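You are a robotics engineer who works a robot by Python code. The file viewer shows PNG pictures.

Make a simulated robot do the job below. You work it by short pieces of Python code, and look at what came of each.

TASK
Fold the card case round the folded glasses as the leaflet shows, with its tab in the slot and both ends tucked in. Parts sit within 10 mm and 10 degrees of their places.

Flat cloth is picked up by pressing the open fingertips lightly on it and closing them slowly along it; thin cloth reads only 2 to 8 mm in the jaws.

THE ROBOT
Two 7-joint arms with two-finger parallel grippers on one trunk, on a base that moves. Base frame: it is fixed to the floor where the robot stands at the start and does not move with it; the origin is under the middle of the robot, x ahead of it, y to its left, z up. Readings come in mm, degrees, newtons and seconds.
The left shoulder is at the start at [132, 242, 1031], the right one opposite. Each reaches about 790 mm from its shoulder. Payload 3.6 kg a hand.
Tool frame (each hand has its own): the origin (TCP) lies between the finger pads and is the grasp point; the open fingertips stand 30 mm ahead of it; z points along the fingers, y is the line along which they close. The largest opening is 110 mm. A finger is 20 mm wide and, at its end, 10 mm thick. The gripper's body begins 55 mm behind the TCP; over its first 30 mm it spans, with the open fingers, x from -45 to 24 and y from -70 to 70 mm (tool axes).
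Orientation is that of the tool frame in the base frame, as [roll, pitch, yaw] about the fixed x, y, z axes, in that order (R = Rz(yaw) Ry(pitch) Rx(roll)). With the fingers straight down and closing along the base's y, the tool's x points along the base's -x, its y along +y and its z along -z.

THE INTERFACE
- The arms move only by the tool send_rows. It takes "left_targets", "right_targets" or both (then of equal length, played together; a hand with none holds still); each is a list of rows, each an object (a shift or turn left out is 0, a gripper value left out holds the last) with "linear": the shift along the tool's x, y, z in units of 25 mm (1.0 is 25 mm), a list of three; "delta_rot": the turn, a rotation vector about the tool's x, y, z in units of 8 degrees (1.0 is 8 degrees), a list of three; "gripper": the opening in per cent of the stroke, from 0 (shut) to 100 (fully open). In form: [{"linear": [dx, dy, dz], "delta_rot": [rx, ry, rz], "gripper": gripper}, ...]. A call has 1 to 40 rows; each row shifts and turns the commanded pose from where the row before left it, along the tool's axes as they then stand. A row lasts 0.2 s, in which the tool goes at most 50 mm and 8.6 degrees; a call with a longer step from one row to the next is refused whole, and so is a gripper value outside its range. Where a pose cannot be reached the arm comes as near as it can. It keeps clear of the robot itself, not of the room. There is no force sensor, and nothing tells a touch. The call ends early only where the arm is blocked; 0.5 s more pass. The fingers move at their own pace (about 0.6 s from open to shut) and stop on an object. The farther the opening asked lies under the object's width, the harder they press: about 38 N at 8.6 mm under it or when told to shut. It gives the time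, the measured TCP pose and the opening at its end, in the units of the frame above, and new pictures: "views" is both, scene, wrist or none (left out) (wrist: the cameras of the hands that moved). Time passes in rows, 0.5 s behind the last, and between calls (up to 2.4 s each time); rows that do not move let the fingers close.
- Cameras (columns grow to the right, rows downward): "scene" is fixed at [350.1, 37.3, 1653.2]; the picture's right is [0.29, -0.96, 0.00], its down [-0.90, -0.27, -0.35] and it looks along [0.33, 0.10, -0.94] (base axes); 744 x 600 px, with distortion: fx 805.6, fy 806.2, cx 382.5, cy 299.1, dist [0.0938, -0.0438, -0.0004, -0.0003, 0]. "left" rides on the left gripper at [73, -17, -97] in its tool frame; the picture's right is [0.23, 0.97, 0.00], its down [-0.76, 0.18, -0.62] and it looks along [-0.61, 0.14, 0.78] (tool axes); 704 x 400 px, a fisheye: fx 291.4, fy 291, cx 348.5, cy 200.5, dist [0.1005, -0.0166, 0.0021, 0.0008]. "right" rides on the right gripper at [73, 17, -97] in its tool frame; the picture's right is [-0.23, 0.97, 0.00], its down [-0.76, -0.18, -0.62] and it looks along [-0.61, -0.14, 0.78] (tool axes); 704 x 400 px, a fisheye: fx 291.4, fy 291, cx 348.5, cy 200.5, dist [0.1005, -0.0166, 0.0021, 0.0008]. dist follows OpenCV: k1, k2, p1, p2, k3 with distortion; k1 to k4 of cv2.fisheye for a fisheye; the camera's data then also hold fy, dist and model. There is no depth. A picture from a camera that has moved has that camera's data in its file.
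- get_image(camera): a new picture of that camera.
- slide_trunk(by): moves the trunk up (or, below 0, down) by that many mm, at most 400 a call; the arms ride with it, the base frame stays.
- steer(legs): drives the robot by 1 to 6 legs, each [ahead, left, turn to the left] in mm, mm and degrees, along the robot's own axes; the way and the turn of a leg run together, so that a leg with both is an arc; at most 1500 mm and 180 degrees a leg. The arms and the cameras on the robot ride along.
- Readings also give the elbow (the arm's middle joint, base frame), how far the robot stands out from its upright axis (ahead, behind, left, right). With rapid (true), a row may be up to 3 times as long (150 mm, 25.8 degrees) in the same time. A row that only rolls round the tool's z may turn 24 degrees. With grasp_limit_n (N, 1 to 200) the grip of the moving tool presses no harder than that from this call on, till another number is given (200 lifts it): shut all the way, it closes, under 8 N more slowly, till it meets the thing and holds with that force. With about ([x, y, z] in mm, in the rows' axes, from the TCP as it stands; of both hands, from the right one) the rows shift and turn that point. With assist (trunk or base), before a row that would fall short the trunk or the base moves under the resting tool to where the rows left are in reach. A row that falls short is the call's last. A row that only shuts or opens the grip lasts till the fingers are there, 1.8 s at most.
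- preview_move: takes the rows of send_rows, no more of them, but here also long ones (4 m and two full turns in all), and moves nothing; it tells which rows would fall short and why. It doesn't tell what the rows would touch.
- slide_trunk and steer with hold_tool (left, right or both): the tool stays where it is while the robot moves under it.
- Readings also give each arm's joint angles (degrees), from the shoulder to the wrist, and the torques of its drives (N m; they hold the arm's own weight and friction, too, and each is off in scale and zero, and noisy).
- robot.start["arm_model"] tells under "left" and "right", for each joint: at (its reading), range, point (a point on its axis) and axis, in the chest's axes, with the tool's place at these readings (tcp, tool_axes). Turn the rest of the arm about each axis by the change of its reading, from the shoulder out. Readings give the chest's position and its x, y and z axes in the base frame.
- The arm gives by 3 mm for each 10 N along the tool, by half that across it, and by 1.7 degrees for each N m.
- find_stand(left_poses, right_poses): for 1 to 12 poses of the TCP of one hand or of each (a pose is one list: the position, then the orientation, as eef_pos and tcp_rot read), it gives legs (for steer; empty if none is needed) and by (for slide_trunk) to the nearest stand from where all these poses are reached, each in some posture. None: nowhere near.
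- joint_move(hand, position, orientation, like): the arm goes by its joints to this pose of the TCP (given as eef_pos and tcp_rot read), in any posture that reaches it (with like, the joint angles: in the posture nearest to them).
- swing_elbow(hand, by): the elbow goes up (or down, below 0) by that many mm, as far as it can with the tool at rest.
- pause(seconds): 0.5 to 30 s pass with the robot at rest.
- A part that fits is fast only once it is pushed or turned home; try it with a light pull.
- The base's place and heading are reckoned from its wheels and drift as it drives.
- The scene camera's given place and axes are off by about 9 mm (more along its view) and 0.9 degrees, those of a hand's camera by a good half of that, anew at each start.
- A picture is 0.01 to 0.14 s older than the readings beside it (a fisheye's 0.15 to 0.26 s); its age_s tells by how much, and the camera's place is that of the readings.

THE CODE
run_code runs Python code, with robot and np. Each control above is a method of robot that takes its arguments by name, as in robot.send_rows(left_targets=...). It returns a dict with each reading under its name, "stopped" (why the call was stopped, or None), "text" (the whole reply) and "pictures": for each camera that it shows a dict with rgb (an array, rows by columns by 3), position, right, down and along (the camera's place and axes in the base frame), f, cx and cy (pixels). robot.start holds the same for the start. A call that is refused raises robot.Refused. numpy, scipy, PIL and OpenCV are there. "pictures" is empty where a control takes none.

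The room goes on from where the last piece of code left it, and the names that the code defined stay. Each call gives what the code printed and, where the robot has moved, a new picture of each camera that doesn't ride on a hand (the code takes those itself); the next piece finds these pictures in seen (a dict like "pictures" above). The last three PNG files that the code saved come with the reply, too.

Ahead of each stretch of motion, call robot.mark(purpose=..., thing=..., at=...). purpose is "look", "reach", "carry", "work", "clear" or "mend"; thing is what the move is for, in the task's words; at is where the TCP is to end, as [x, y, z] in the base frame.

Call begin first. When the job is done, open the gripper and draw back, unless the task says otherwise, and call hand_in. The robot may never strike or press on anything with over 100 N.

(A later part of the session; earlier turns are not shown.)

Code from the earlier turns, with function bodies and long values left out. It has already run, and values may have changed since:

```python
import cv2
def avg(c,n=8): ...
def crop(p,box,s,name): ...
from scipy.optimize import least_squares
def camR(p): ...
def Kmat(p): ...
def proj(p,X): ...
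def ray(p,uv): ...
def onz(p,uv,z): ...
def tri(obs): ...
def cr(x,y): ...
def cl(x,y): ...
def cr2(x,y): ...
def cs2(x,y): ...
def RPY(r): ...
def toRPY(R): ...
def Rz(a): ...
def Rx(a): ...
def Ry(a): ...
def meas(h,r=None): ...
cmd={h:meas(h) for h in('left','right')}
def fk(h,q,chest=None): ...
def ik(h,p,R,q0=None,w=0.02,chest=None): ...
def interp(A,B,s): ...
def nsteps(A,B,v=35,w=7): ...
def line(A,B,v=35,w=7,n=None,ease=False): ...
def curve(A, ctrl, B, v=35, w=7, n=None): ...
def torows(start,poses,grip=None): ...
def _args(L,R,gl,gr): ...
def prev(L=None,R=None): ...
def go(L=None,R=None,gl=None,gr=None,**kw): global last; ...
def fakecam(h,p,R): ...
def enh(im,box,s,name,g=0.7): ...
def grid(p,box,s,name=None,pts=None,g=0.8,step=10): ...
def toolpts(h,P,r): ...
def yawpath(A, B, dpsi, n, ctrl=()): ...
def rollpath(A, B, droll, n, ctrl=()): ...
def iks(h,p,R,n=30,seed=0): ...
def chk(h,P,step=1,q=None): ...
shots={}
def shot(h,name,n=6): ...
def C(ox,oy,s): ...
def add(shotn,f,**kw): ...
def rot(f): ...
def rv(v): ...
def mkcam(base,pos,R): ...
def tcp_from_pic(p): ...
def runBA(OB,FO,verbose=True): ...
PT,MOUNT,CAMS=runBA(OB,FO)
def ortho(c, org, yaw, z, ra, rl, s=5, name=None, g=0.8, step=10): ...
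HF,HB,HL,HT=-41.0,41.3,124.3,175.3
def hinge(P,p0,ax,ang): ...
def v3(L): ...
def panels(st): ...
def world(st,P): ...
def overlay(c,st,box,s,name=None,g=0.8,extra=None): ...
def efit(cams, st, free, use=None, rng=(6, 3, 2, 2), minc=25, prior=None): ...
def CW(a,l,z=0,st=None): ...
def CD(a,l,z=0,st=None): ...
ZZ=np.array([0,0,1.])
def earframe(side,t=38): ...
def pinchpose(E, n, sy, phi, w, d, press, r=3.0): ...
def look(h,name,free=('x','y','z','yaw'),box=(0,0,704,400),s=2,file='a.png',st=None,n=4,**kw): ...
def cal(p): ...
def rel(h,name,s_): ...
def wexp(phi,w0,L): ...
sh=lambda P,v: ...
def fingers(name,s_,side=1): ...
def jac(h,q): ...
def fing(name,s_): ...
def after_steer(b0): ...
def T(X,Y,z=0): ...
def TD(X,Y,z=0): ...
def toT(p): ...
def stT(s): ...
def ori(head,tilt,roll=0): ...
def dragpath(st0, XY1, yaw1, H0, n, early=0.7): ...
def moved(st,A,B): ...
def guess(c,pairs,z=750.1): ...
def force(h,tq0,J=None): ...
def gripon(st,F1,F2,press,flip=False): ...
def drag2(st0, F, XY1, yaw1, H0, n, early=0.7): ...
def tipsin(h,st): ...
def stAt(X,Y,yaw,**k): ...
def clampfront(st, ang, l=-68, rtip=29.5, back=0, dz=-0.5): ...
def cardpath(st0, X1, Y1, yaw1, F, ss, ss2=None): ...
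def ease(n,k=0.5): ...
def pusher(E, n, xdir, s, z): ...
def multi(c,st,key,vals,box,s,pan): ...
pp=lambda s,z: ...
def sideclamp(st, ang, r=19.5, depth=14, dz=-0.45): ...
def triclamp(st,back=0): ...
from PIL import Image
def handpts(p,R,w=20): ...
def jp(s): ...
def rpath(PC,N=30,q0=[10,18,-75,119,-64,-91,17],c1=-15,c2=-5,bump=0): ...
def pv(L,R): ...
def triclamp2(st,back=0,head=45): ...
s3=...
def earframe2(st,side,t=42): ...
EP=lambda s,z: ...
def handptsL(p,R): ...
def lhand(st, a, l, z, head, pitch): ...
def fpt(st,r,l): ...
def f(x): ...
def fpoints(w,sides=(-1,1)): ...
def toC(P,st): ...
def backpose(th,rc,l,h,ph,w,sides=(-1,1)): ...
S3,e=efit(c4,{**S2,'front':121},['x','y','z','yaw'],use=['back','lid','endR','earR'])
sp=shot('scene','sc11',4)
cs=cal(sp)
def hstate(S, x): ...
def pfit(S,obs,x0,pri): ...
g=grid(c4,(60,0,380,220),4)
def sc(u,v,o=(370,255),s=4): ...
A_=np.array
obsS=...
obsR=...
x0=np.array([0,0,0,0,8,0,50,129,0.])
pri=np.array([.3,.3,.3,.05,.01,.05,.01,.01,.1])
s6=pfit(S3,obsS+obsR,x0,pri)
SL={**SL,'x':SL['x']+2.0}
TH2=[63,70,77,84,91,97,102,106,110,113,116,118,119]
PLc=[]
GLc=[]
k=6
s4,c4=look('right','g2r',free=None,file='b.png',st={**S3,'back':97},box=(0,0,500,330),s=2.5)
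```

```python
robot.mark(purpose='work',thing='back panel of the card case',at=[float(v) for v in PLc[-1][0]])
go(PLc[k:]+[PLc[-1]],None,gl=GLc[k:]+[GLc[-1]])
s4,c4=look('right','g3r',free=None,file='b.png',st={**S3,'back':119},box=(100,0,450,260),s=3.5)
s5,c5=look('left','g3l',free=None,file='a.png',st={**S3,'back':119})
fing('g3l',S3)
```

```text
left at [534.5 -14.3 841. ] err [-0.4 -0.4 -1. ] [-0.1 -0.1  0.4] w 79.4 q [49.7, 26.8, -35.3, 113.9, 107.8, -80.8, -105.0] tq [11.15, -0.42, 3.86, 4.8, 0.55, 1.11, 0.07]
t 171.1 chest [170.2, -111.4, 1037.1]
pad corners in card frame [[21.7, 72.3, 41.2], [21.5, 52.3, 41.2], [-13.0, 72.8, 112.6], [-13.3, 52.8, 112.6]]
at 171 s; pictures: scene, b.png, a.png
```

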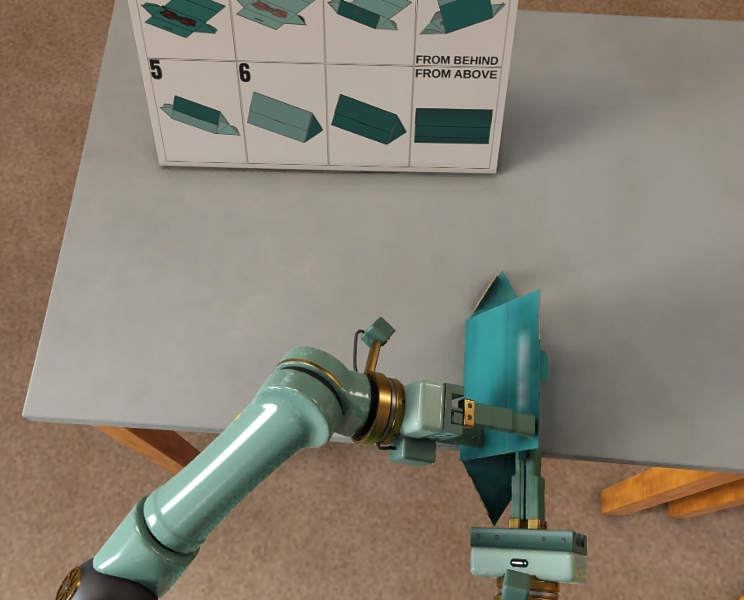

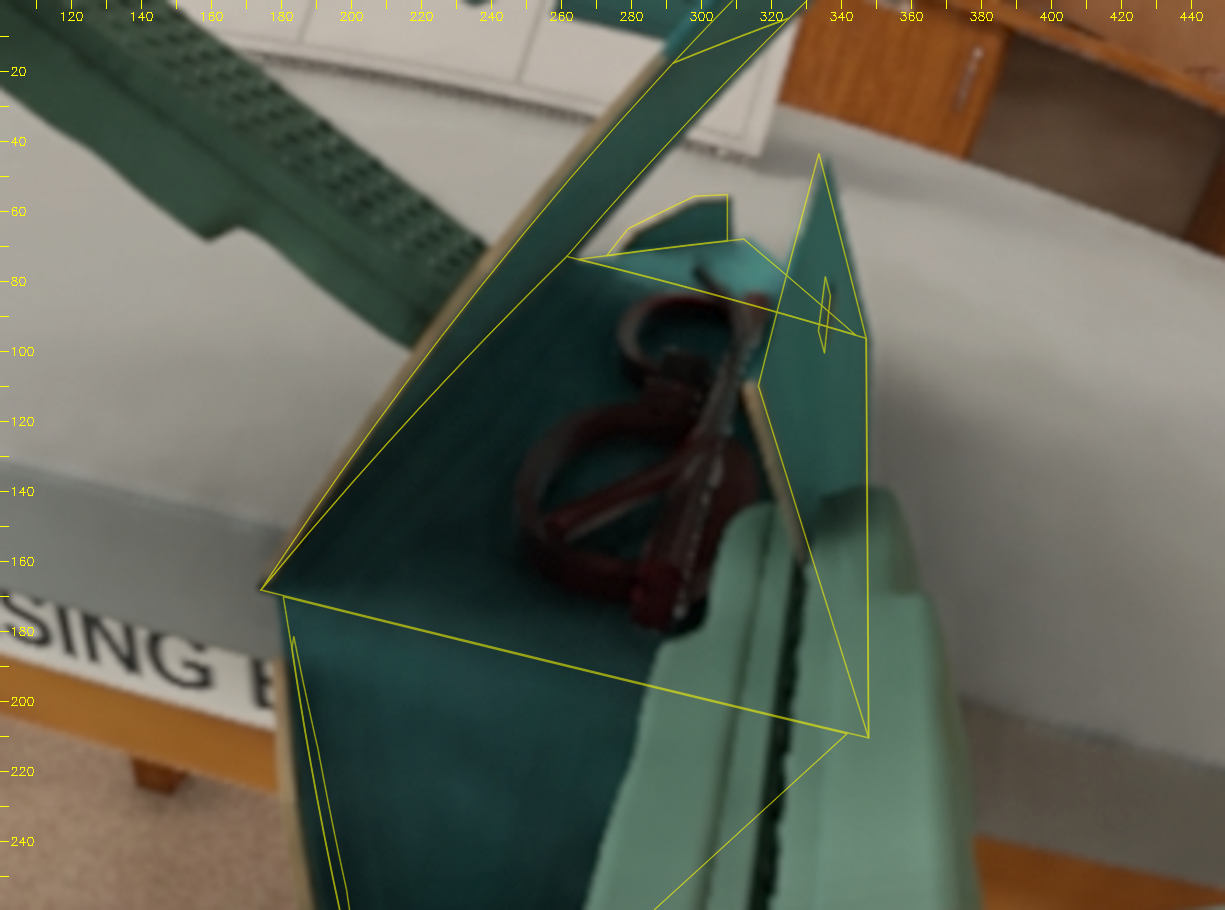

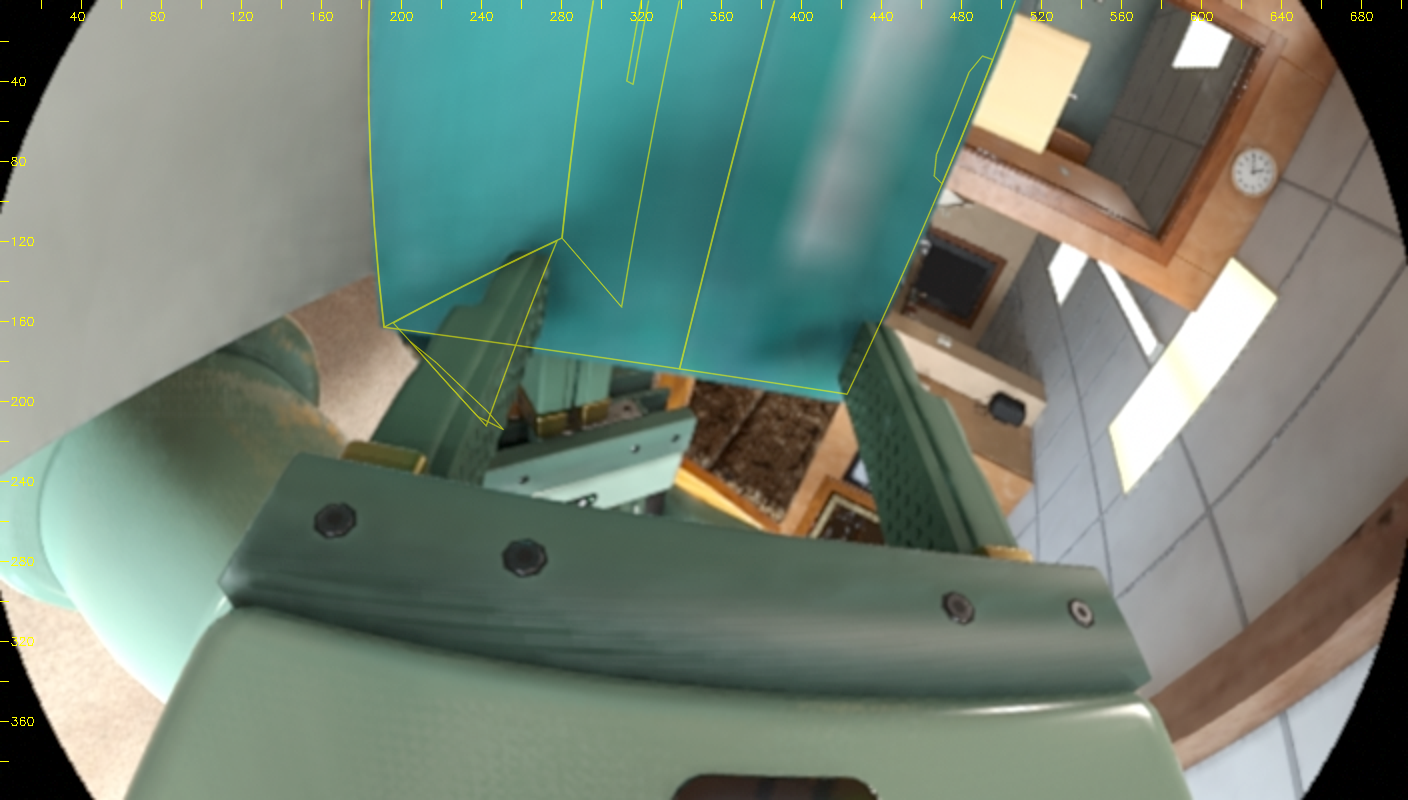

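```python
LB=83.5
SLv=rel('left','g3l',S3); SLv['yaw']=-257.2
# the lower finger touches the back now: shift the model so that it does
def uv2(t): t=np.radians(t); return np.array([np.cos(t),np.sin(t)]),np.array([np.sin(t),-np.cos(t)])
p,R=cmd['left']; Q=toC(p+fpoints(79.4,(-1,))@R.T,SLv); u,m=uv2(118.4); d=((Q[:,[0,2]]-[HB,-0.45])@m).min()-0.45; print('gap',d)
off=CD(m[0],0,0,SLv)*d*0.6+ZZ*m[1]*d*0.6
for k_,o in zip('xyz',off): SLv[k_]+=o
LV=toC(p+30*R[:,2],SLv)[1]; print(SLv,LV)
def vpose(th,lam,w,rB,l=None,st=None,lift=0):
    st=st or SLv; u,m=uv2(th); u2,m2=uv2(th+lam); P=np.array([HB,-0.45])+LB*u
    B=P+rB*u2+0.45*m2
    from scipy.optimize import brentq
    rA=brentq(lambda r: np.linalg.norm(P-r*u+0.45*m-B)-w,20,80)
    A=P-rA*u+0.45*m; y=(B-A)/w; ph=np.degrees(np.arctan2(-y[0],y[1])); c=(A+B)/2
    return lhand(st,c[0],LV if l is None else l,c[1]+lift,-90,ph),rA,ph
lams=[3,13,25,37,48,58,67,76,84,91,97]; ws=[79.4,79.4,79.4,76.3,73.2,70.1,67,63.7,60.3,56.9,53.6]
PV=[]
for lam,w in zip(lams,ws):
    P,rA,ph=vpose(119,lam,w,np.interp(lam,[0,120],[43,39.5])); PV.append(P); print(lam,round(rA,1),round(ph,1),toC(P[0]+30*P[1][:,2],SLv).round(1))
print(toC(p+30*R[:,2],SLv).round(1)); print(pv(PV+[vpose(119,120,40.5,39.5)[0]],None))
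k=5
robot.mark(purpose='work',thing='lid of the card case',at=[float(v) for v in PV[-1][0]])
go(PV[:k]+[PV[k-1]],None,gl=ws[:k]+[ws[k-1]],grasp_limit_n=38)
s4,c4=look('right','h1r',free=None,file='b.png',st={**S3,'back':119,'lid':48},box=(150,0,500,260),s=3.5)
s5,c5=look('left','h1l',free=None,file='a.png',st={**S3,'back':119,'lid':48})
```

```text
gap 0.9654247991526552
{'x': np.float64(602.5453417869908), 'y': np.float64(-28.99550916318031), 'z': np.float64(752.1842935913677), 'yaw': -257.2, 'front': 121, 'earR': 89, 'tab': 85, 'earL': 89} 62.698490129149256
3 36.5 30.6 [-1.3 62.7 75. ]
13 37.2 35.9 [-4.1 62.7 72.4]
25 38.9 42.0 [-6.5 62.7 68.3]
37 38.2 48.4 [-8.8 62.7 64.7]
48 38.1 54.1 [-10.   62.7  60.9]
58 38.3 59.2 [-10.3  62.7  57.2]
67 38.7 63.6 [-10.   62.7  53.8]
76 39.3 67.8 [-9.2 62.7 50.4]
84 39.8 71.5 [-8.1 62.7 47.6]
91 39.9 74.8 [-6.9 62.7 45.3]
97 39.7 77.9 [-5.7 62.7 43.7]
[ 2.8 62.7 76.6]
every row is in reach
left at [539.  -35.9 835.9] err [-0.7 -0.4 -1.5] [-0.1 -0.2  0.3] w 72.6 q [71.6, 23.1, -54.3, 112.2, 104.5, -100.3, -75.5] tq [12.96, -1.65, 5.05, 3.34, 0.19, 0.61, 0.06]
t 173.0 chest [170.1, -111.5, 1037.1]
at 173 s; pictures: scene, b.png, a.png
```

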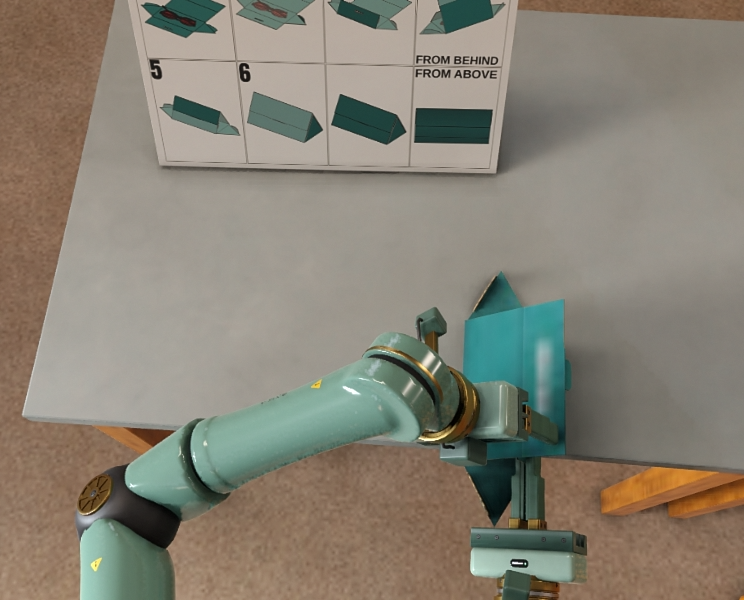

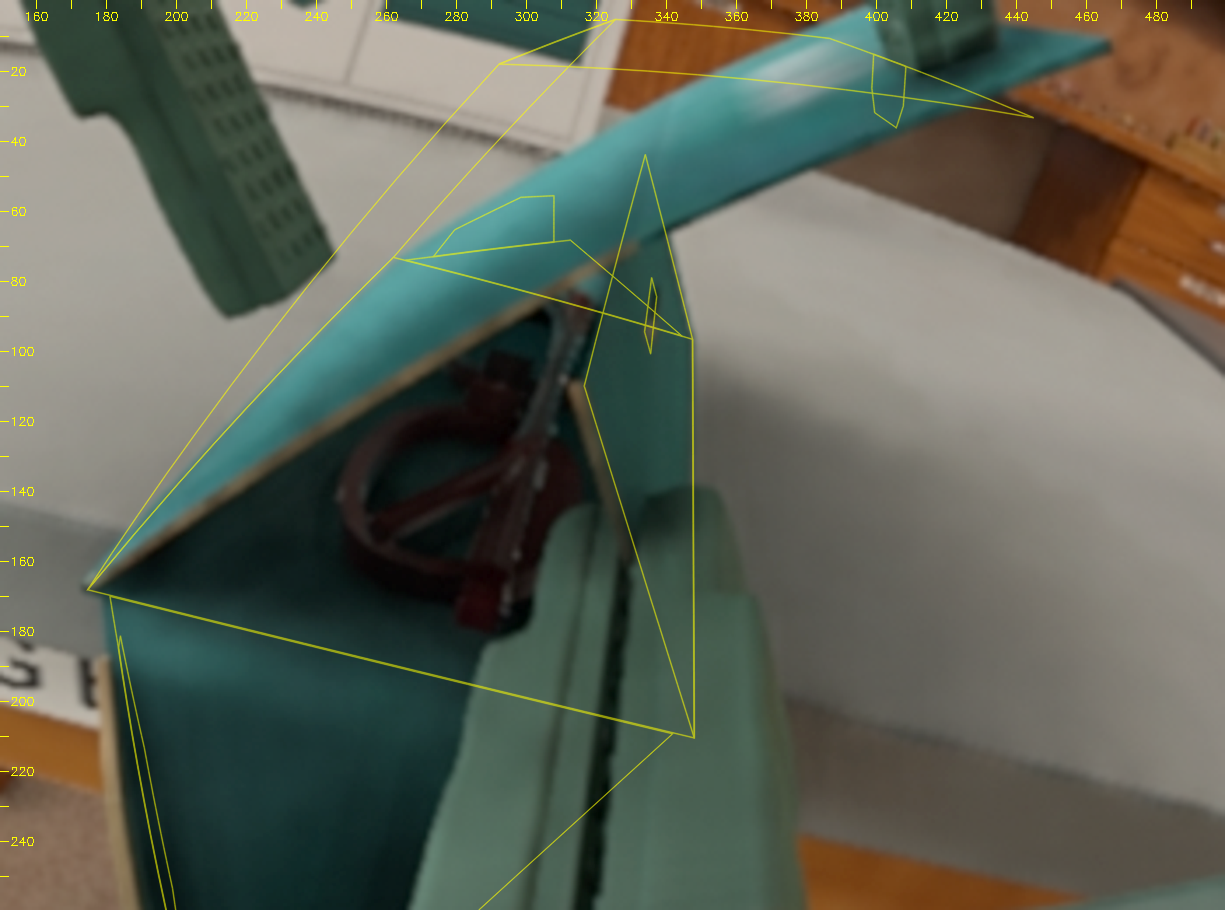

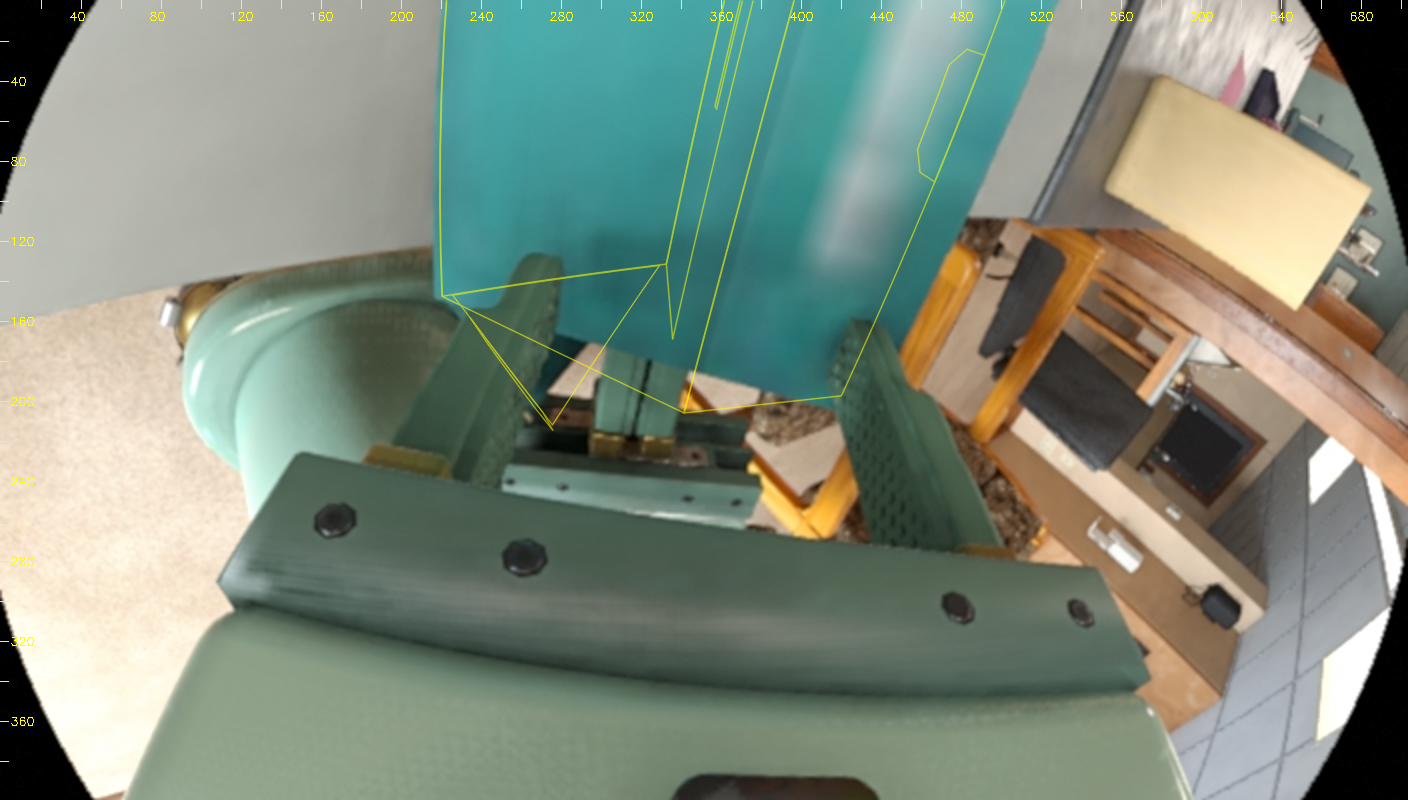

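```python
sp=shot('scene','sc12',4); cs=cal(sp)
def ang_fit(S,obs,x0,free):
    def f(x):
        s={**S,**dict(zip(free,x))}; pn=panels(s)
        return np.concatenate([(proj(c,world(s,pn[k][i:i+1]))[0]-u)*w for c,k,i,u,w in obs])
    r=least_squares(f,x0); print(dict(zip(free,r.x.round(1))),r.fun.round(1)); return {**S,**dict(zip(free,r.x))}
s7=ang_fit(S3,[(c4,'back',1,A_([331,70]),1),(c4,'lid',1,A_([466,12.5]),1)],[135,10],['back','lid'])
overlay(c4,s7,(150,0,500,260),3.5,'b.png')
fing('h1l',S3)
for k_,lam in (('back',0),):
    u,m=uv2(s7['back']); P=np.array([HB,-0.45])+LB*u; print('ridge',P)
I1=shots['g3r']['rgb'].astype(float); I2=shots['h1r']['rgb'].astype(float); I0=shots['f3r']['rgb'].astype(float)
def enh(I,g=0.5): 
    a=I[60:200,230:350]; a=255*(a/255.)**g; return cv2.resize(a.astype(np.uint8),None,fx=4,fy=4,interpolation=cv2.INTER_CUBIC)
Image.fromarray(np.hstack([enh(I0,0.9),enh(I1),enh(I2)])).save('a.png')
```

```text
{'back': np.float64(134.2), 'lid': np.float64(2.7)} [ 1.4 -1.   4.2 -1.2]
pad corners in card frame [[21.7, 72.2, 40.6], [21.5, 52.2, 40.6], [-37.1, 72.9, 83.2], [-37.3, 52.9, 83.2]]
ridge [-16.93  59.4 ]
at 173 s; pictures: b.png, a.png
```

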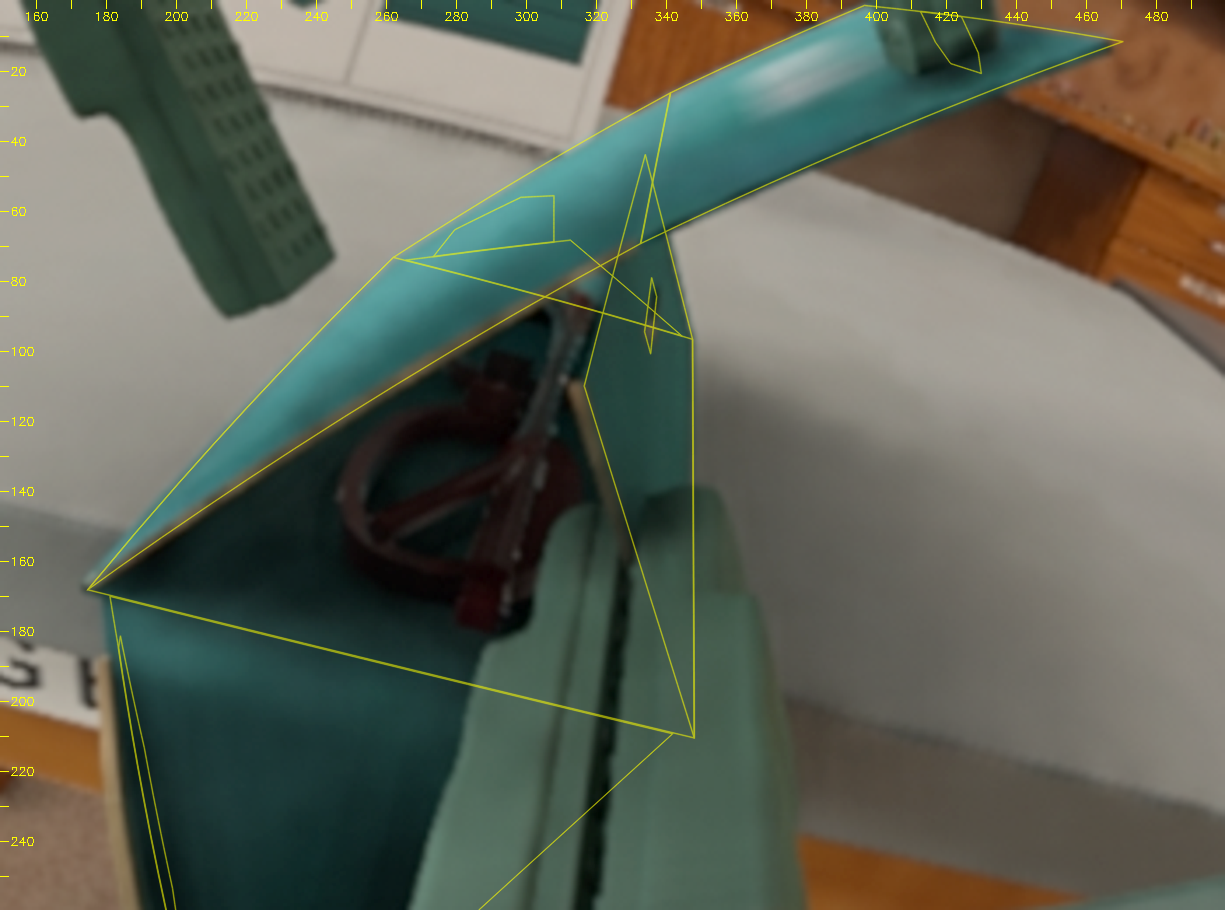

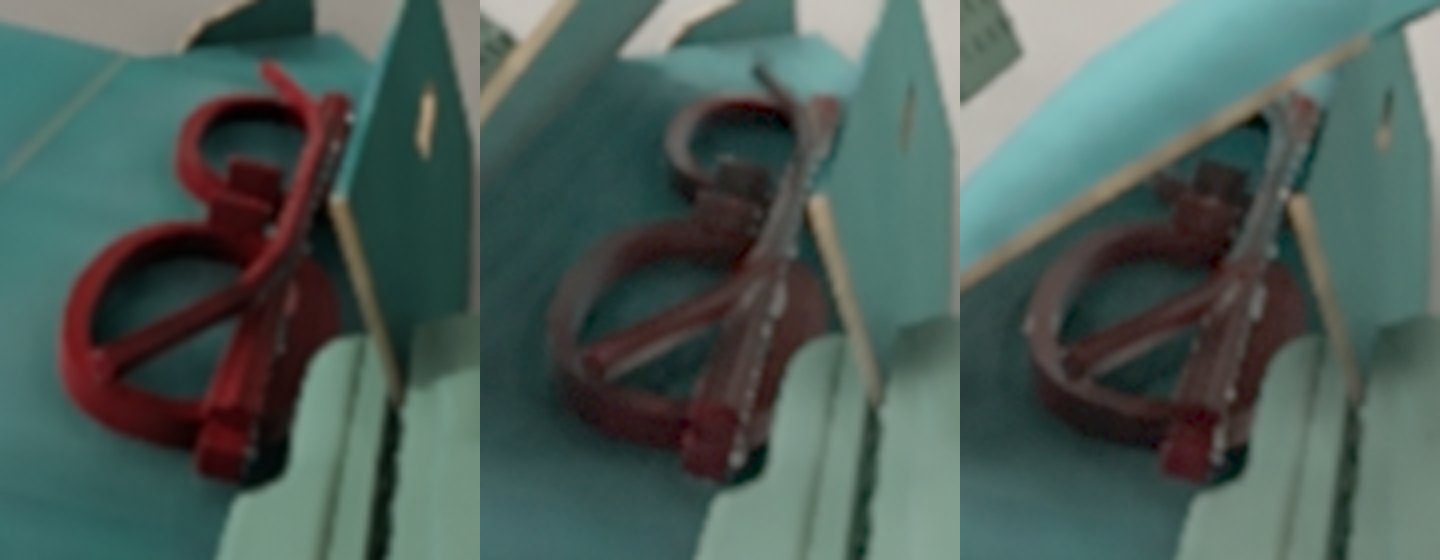

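```python
cR=cal(shots['f3r']); cS=cal(shots['sc10']); cL=cal(shots['t1']); cL2=cal(shots['ff4'])
Image.fromarray(grid(cR,(235,65,330,190),8)).save('a.png')
Image.fromarray(grid(cS,(470,325,530,465),8)).save('b.png')
Image.fromarray(grid(cL,(240,110,320,260),7)).save('c.png')
```

```text
at 173 s; pictures: a.png, b.png, c.png
```

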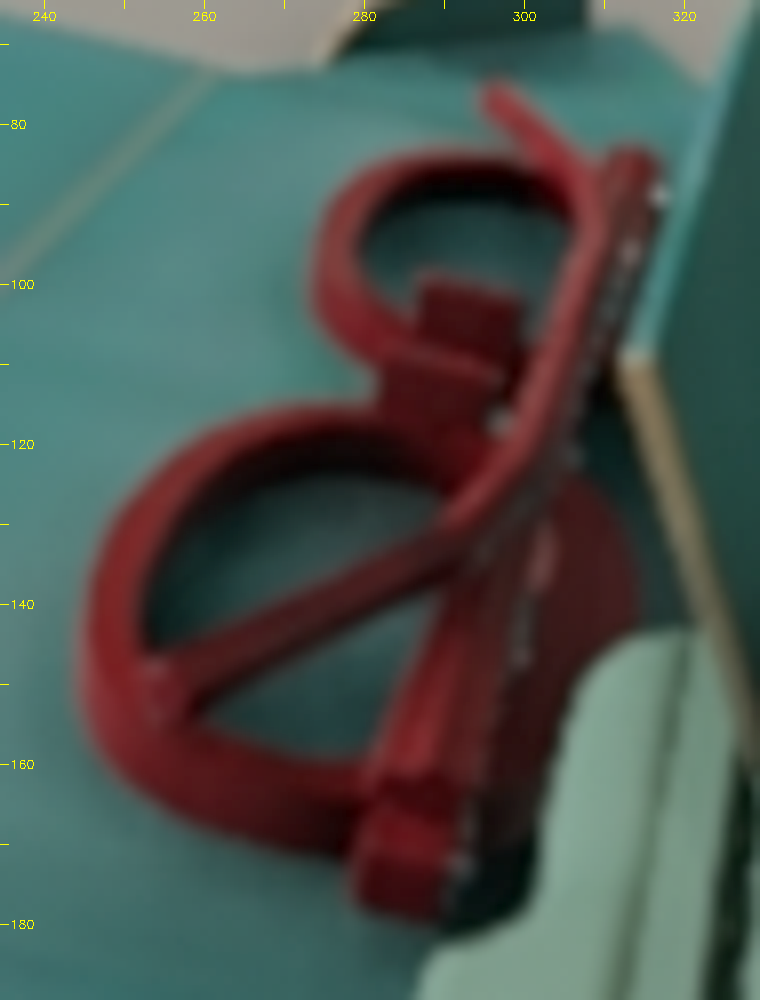

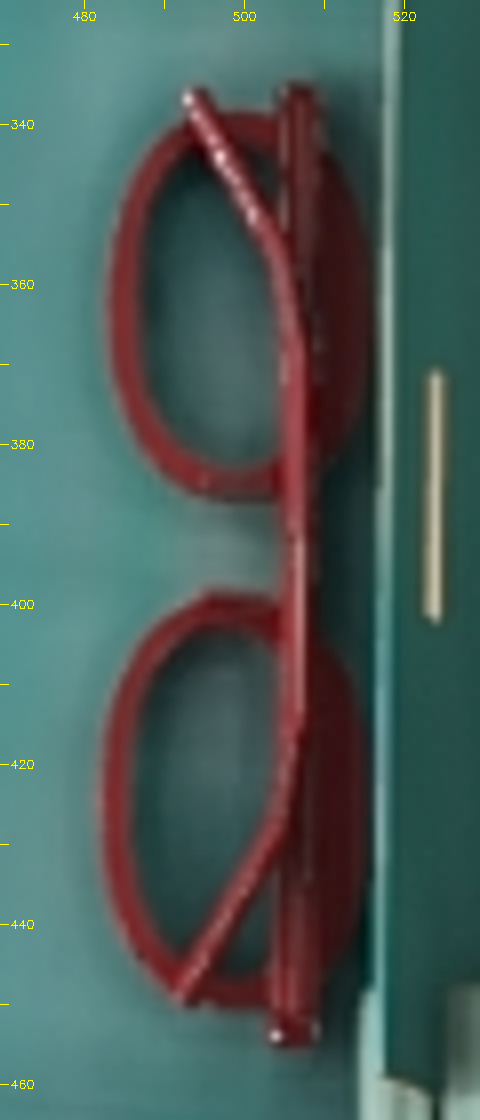

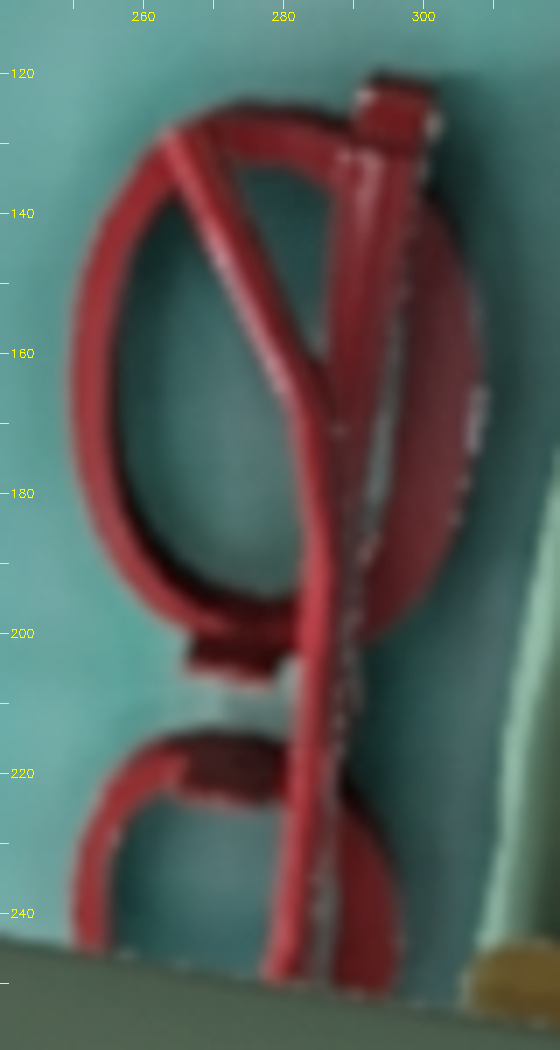

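```python
SS={'x':602.76,'y':-27.85,'z':750.3,'yaw':-257.39}
SRf={**S3}
def cray(c,uv,st):
    d=np.array(ray(c,[uv])).reshape(-1,3)[-1]; o=np.array(c['position'] if 'position' in c else c['pos']); return toC(o,st), d@Rz(st['yaw'])
def tri2(rs):
    A=sum(np.eye(3)-np.outer(d,d)/(d@d) for o,d in rs); b=sum((np.eye(3)-np.outer(d,d)/(d@d))@o for o,d in rs); X=np.linalg.solve(A,b)
    return X,[round(float(np.linalg.norm(np.cross(X-o,d))/np.linalg.norm(d)),1) for o,d in rs]
for nm,us,ur,ul in (('near tip',(491.7,448.7),(254.2,150.3),None),('far tip',(493,336.5),(296,75.8),(264,128.5)),('near bend',(504,425),(292,130),None),('far bend',(504,357),(307.5,89),(283,166))):
    rs=[cray(cS,us,SS),cray(cR,ur,SRf)]+([cray(cL,ul,s3)] if ul else [])
    X,e=tri2(rs); v=np.array([HB-X[0],X[2]]); print(nm,X.round(1),e,'back max',180-np.degrees(np.arctan2(v[1],v[0])+np.arcsin(2/np.linalg.norm(v))))
```

```text
near tip [ 8.3 69.1 11.7] [1.5, 1.5] back max 157.24090576234832
far tip [  8.8 -60.3  11.8] [0.2, 1.1, 0.9] back max 156.7627368493682
near bend [-4.7 41.9 12.8] [1.1, 1.1] back max 162.04443582190513
far bend [ -4.3 -37.3  10.7] [0.4, 1.2, 0.8] back max 164.3347858366897
at 173 s; pictures: none, as the robot has not moved
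```

```python
def reanchor(S,yaw,l=70):
    p0=CW(0,l,0,S); s={**S,'yaw':yaw,'x':0,'y':0,'z':0}; o=p0-CW(0,l,0,s); s.update(x=o[0],y=o[1],z=o[2]); return s
SLv=reanchor(rel('left','h1l',S3),-257.3); p,R=cmd['left']; LV=toC(p+30*R[:,2],SLv)[1]
def bpose(th,psi,rB,ph,w,st=None):
    st=st or SLv; u,m=uv2(th); u2,m2=uv2(psi); H=np.array([HB,-0.45]); P=H+LB*u
    B=P+rB*u2+0.45*m2+m2*max(0,6*np.sin(np.radians(90+ph-psi))); y=uv2(90+ph)[0]; A=B-w*y; c=(A+B)/2
    return lhand(st,c[0],LV,c[1],-90,ph),((A-H)@m-0.45,LB-(A-H)@u),B
print(toC(p+R@[0,36.3,30],SLv))
plan=[(137,143,33,58),(139,151,34,61.5),(140,161,35,65),(140,172,35,68.5),(140,183,35,71.5),(140,194,35,74),(140,204,35,76),(140,212,35,77.5),(139.5,218,35,78.5)]
PV=[]
for th,psi,rB,ph in plan:
    P,g,B=bpose(th,psi,rB,ph,72.9); PV.append(P); print(th,psi,np.round(g,1),B.round(1),toC(P[0]+30*P[1][:,2],SLv).round(1))
robot.mark(purpose='work',thing='lid of the card case',at=[float(v) for v in PV[-1][0]])
go(PV[:5]+[PV[4]],None)
s4,c4=look('right','h2r',free=None,file='b.png',st={**S3,'back':140,'lid':43},box=(150,0,550,260),s=3)
shot('left','h2l',3); fing('h2l',S3)
```

```text
[-37.1   62.46  83.19]
137 143 [11.  38.6] [-45.5  77.1] [-14.6  62.5  57.8]
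139 151 [ 8.8 37.8] [-51.2  71.3] [-19.2  62.5  53.9]
140 161 [ 6.3 37.6] [-55.6  65. ] [-22.6  62.5  49.6]
140 172 [ 4.5 39.2] [-57.3  58.5] [-23.3  62.5  45.2]
140 183 [ 2.7 41.9] [-57.6  51.8] [-23.1  62.5  40.3]
140 194 [ 1.2 45.7] [-56.7  45.2] [-21.7  62.5  35.1]
140 204 [ 0.2 49.8] [-54.8  39.4] [-19.5  62.5  30.6]
140 212 [ 0.1 53.4] [-52.6  35.1] [-17.   62.5  27.2]
139.5 218 [ 0.7 56.3] [-50.1  32.6] [-14.3  62.5  25.3]
left at [543.2 -59.4 820.4] err [-1.7 -1.1  0.5] [-0.1 -0.2  0.3] w 72.8 q [83.6, 14.6, -67.8, 103.9, 108.3, -111.4, -62.3] tq [14.08, -2.16, 5.43, 1.81, 0.06, 0.12, 0.06]
t 174.4 chest [170.2, -111.5, 1037.1]
pad corners in card frame [[9.2, 72.9, 30.2], [8.9, 52.9, 30.2], [-59.9, 73.7, 53.3], [-60.1, 53.7, 53.3]]
at 174 s; pictures: scene, b.png
```

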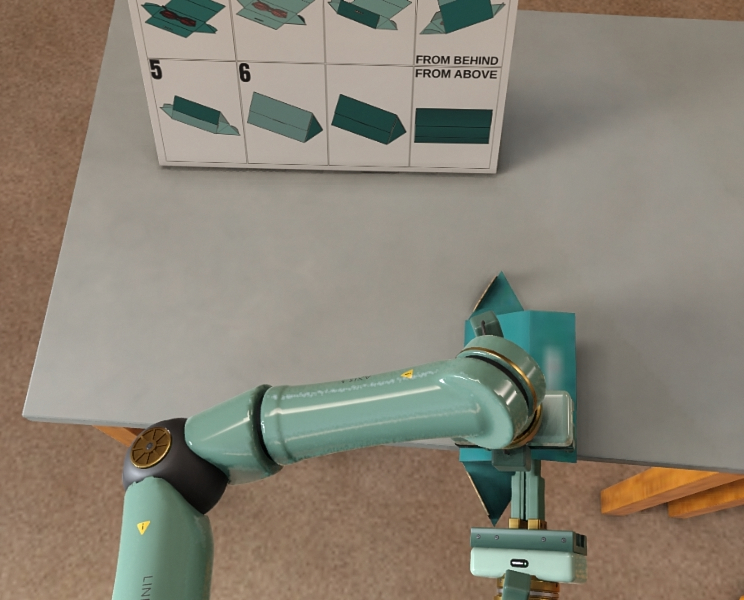

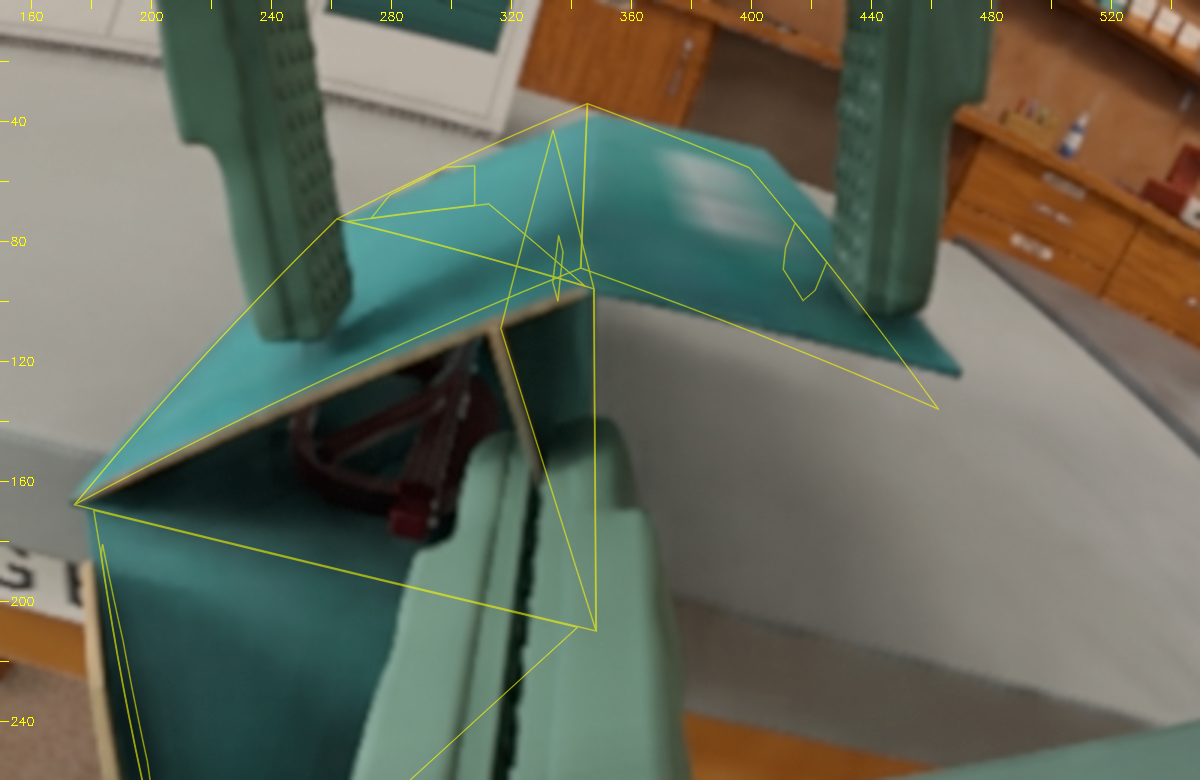

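```python
Image.fromarray(grid(c4,(160,20,490,190),4)).save('a.png')
def planept(c,uv,l,st):
    o,d=cray(c,uv,st); t=(l-o[1])/d[1]; X=o+t*d; return X[[0,2]]
for nm,uv in (('hinge',(174.5,165.5)),('front top',(313.5,109)),('ridge',(346.5,96.5)),('lid end',(469.5,124))): print(nm,planept(c4,uv,82.5,S3).round(1))
for nm,uv in (('ridge',(346.5,37.5)),('lid end',(404.5,49.5))): print('far',nm,planept(c4,uv,-82.5,S3).round(1))
```

```text
hinge [41.1  1.2]
front top [-14.1  42.8]
ridge [-24.4  50.9]
lid end [-73.5  56.3]
far ridge [-24.3  50.7]
far lid end [-75.8  57.1]
at 174 s; pictures: a.png
```

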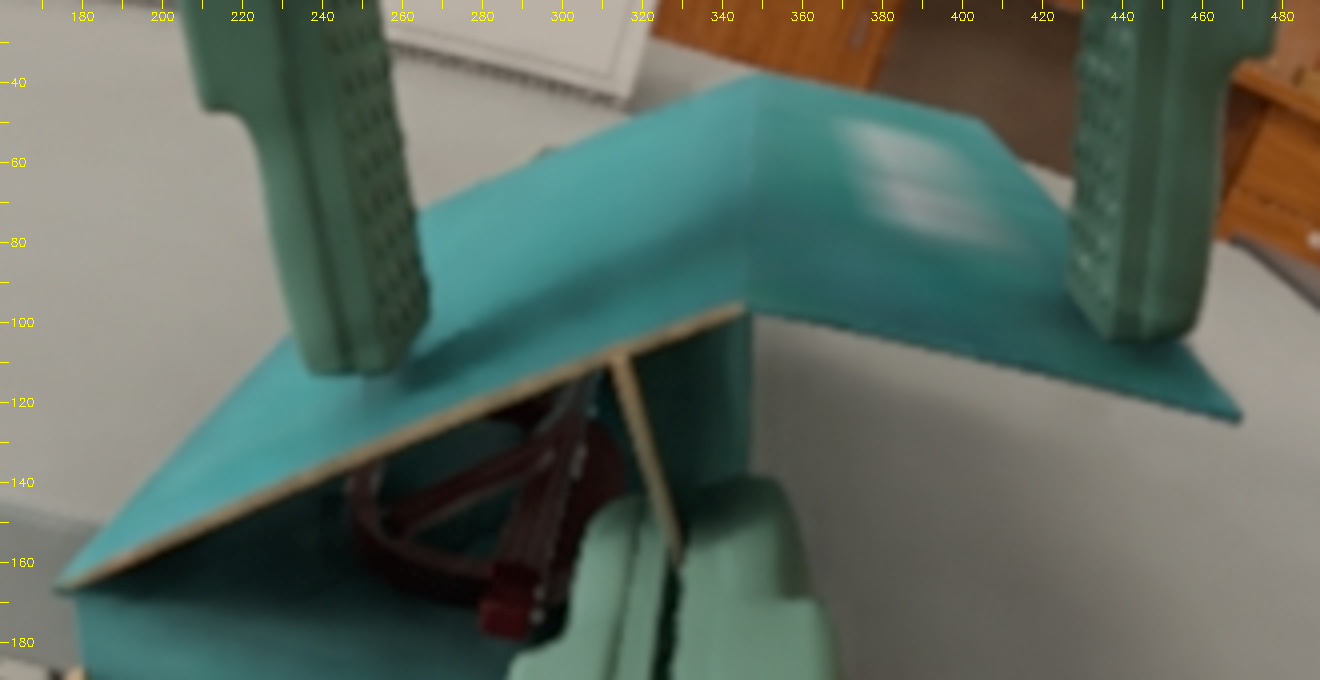

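```python
print('B',planept(c4,(437,104),73.5,S3).round(1),planept(c4,(427.5,90),53.5,S3).round(1))
print('A',planept(c4,(256.5,112.5),73,S3).round(1),planept(c4,(266,97),53,S3).round(1))
def fingov(c,p,R,w,box,s,st=None,name=None,g=0.8):
    a=overlay(c,st,box,s,g=g) if st else grid(c,box,s,g=g)
    for sg in (-1,1):
        for x in (-10,10):
            Q=np.array([p+R@[x,sg*(w/2+y),z] for y,z in [(0,-20),(0,30),(6,30),(8.8,28.8),(10,26),(10,5),(17,5),(17,-20)]])
            cv2.polylines(a,[((proj(c,Q)+.5-box[:2])*s*16).astype(np.int32)],False,(255,0,0),1,cv2.LINE_AA,4)
    if name: Image.fromarray(a).save(name)
    return a
a,R=tcp_from_pic(shots['h2l'])
fingov(c4,a,R,72.8,(190,20,490,140),4,name='a.png')
```

```text
B [-61.  57.] [-61.9  57. ]
A [ 8.5 31.2] [ 9.2 30.9]
at 174 s; pictures: a.png
```

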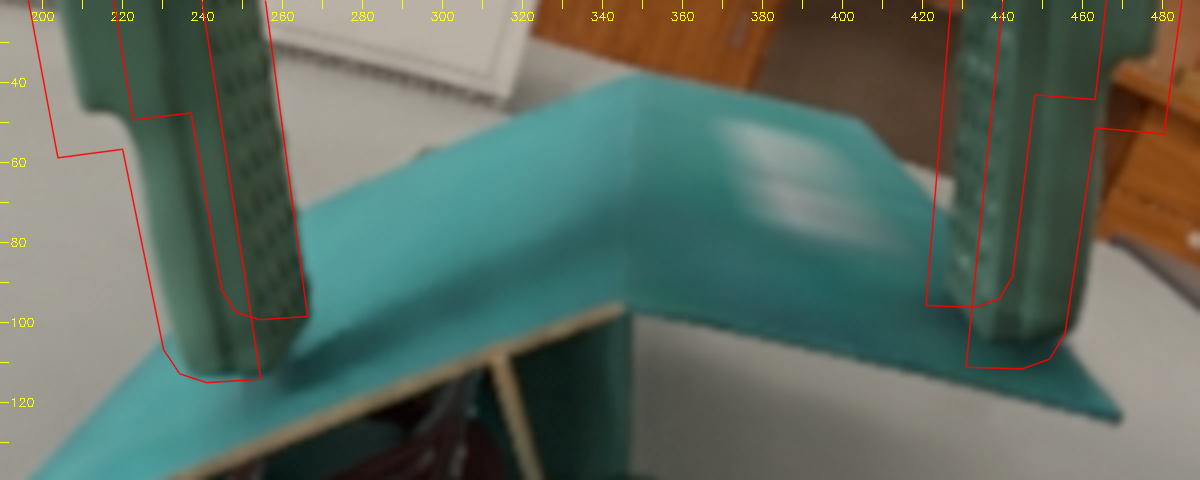

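```python
LB=83.2
def shiftS(S,da,dz):
    o=CD(da,0,0,S); return {**S,'x':S['x']+o[0],'y':S['y']+o[1],'z':S['z']+dz}
SLw=shiftS(SLv,3.2,-3.8)
plan=[(142.5,184,36.5,74,72.8),(142.5,194,36.5,76.5,72.8),(142.5,204,36.5,79.5,72.8),(142.5,213,36.5,82.5,72.8),(142,220,36.3,85,72.8),(140,223,36,85.5,72.8),(137,224,35.5,85,69),(133.5,224,35,84,65),(130,224,35,83.5,61)]
PV=[];ws=[]
for th,psi,rB,ph,w in plan:
    P,g,B=bpose(th,psi,rB,ph,w,SLw); PV.append(P); ws.append(w); print(th,psi,np.round(g,1),B.round(1),toC(P[0]+30*P[1][:,2],SLv).round(1))
robot.mark(purpose='work',thing='lid of the card case',at=[float(v) for v in PV[-1][0]])
go(PV+[PV[-1]],None,gl=ws+[ws[-1]])
s4,c4=look('right','h3r',free=None,file='b.png',st={**S3,'back':130,'lid':94},box=(160,0,500,240),s=3.5)
shot('left','h3l',3); fing('h3l',S3)
```

```text
142.5 184 [ 2.4 40.1] [-61.1  48.1] [-23.   62.5  34.3]
142.5 194 [ 0.9 43.4] [-60.2  41.8] [-21.6  62.5  29.5]
142.5 204 [ 0.7 47.1] [-58.2  35.8] [-19.2  62.5  25.3]
142.5 213 [ 1.7 50.4] [-55.6  30.7] [-16.3  62.5  22.1]
142 220 [ 3.8 53.1] [-52.4  27.8] [-12.9  62.5  20.8]
140 223 [ 6.1 54.4] [-49.1  28.8] [-9.6 62.5 22.2]
137 224 [ 6.6 52.1] [-45.4  32. ] [-7.8 62.5 25.1]
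133.5 224 [ 6.8 49.3] [-41.5  35.9] [-5.9 62.5 28.7]
130 224 [ 6.6 46.2] [-37.7  39.3] [-4.2 62.5 32. ]
left at [540.4 -48.  812.1] err [-1.7 -2.1 -0.9] [ 0.  -0.2  0.3] w 61.6 q [90.9, 12.2, -76.0, 100.3, 115.3, -118.5, -55.7] tq [13.95, -0.59, 5.98, 1.63, -0.09, -0.11, 0.05]
t 177.0 chest [170.1, -111.5, 1037.1]
pad corners in card frame [[23.8, 72.2, 28.2], [23.6, 52.2, 28.2], [-37.4, 73.0, 35.2], [-37.6, 53.0, 35.2]]
at 177 s; pictures: scene, b.png
```

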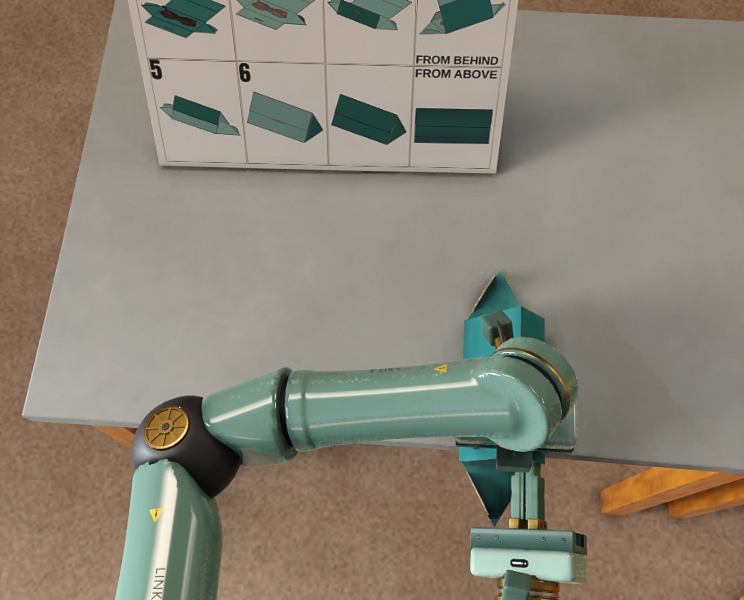

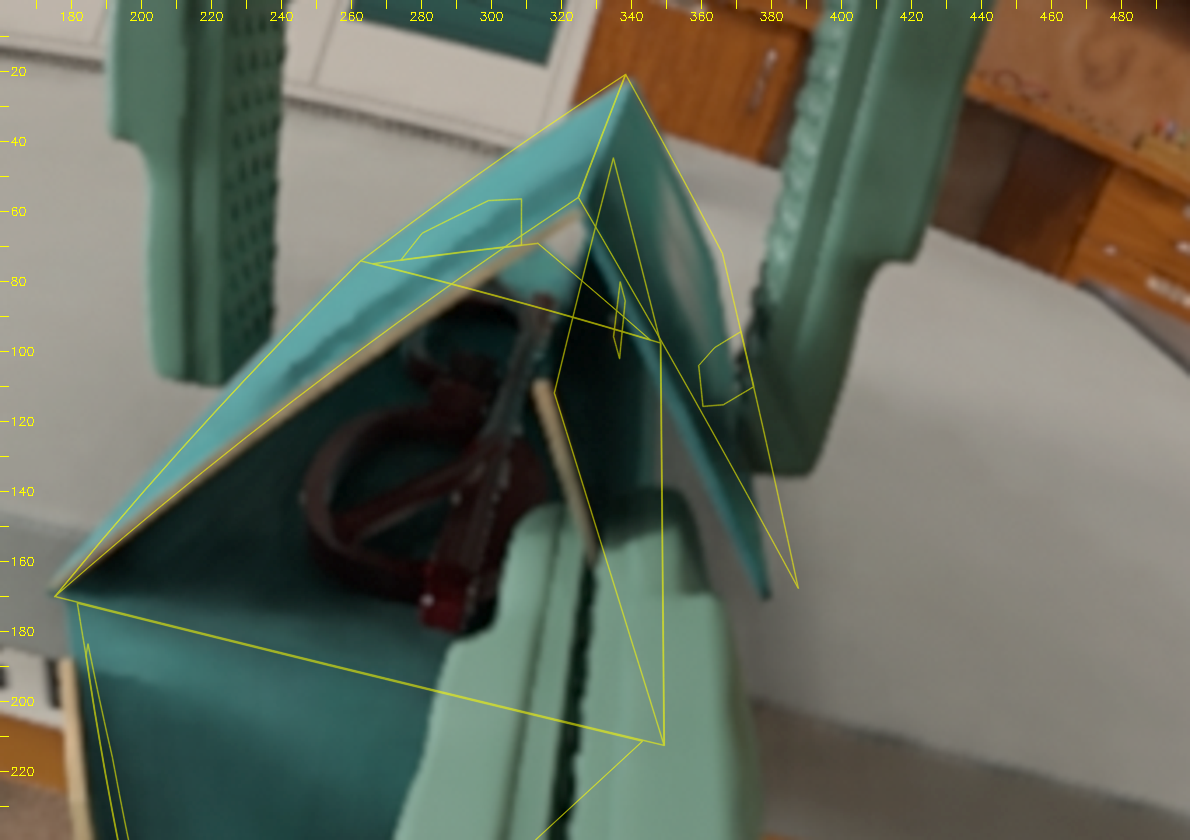

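```python
tM,RM=MOUNT['right']
cT=mkcam(shots['h3r'],tM,RM)   # right camera in its tool frame
def f2(uv,l=82.5):
    d=ray(cT,[uv])[0]; z=16.7+(82.5-l); X=tM+d*(z-tM[2])/d[2]; return np.array([X[0]+20,X[1]])
def p2(r,o,l=82.5): return proj(cT,np.array([[r-20,o,16.7+82.5-l]]))[0]
Image.fromarray(grid(shots['h3r'],(295,45,405,185),8,g=0.7)).save('a.png')
Image.fromarray(grid(shots['g3r'],(300,35,360,170),8,g=0.7)).save('b.png')
for nm,uv in (('hinge',(174.5,165.5)),('front top',(313.8,108.5)),('ridge',(325.5,60)),('lid end',(378,170))): print(nm,f2(uv).round(1))
```

```text
hinge [ 42.  -70.7]
front top [50.6 -0.4]
ridge [67.1  8.5]
lid end [18.4 18.4]
at 177 s; pictures: a.png, b.png
```

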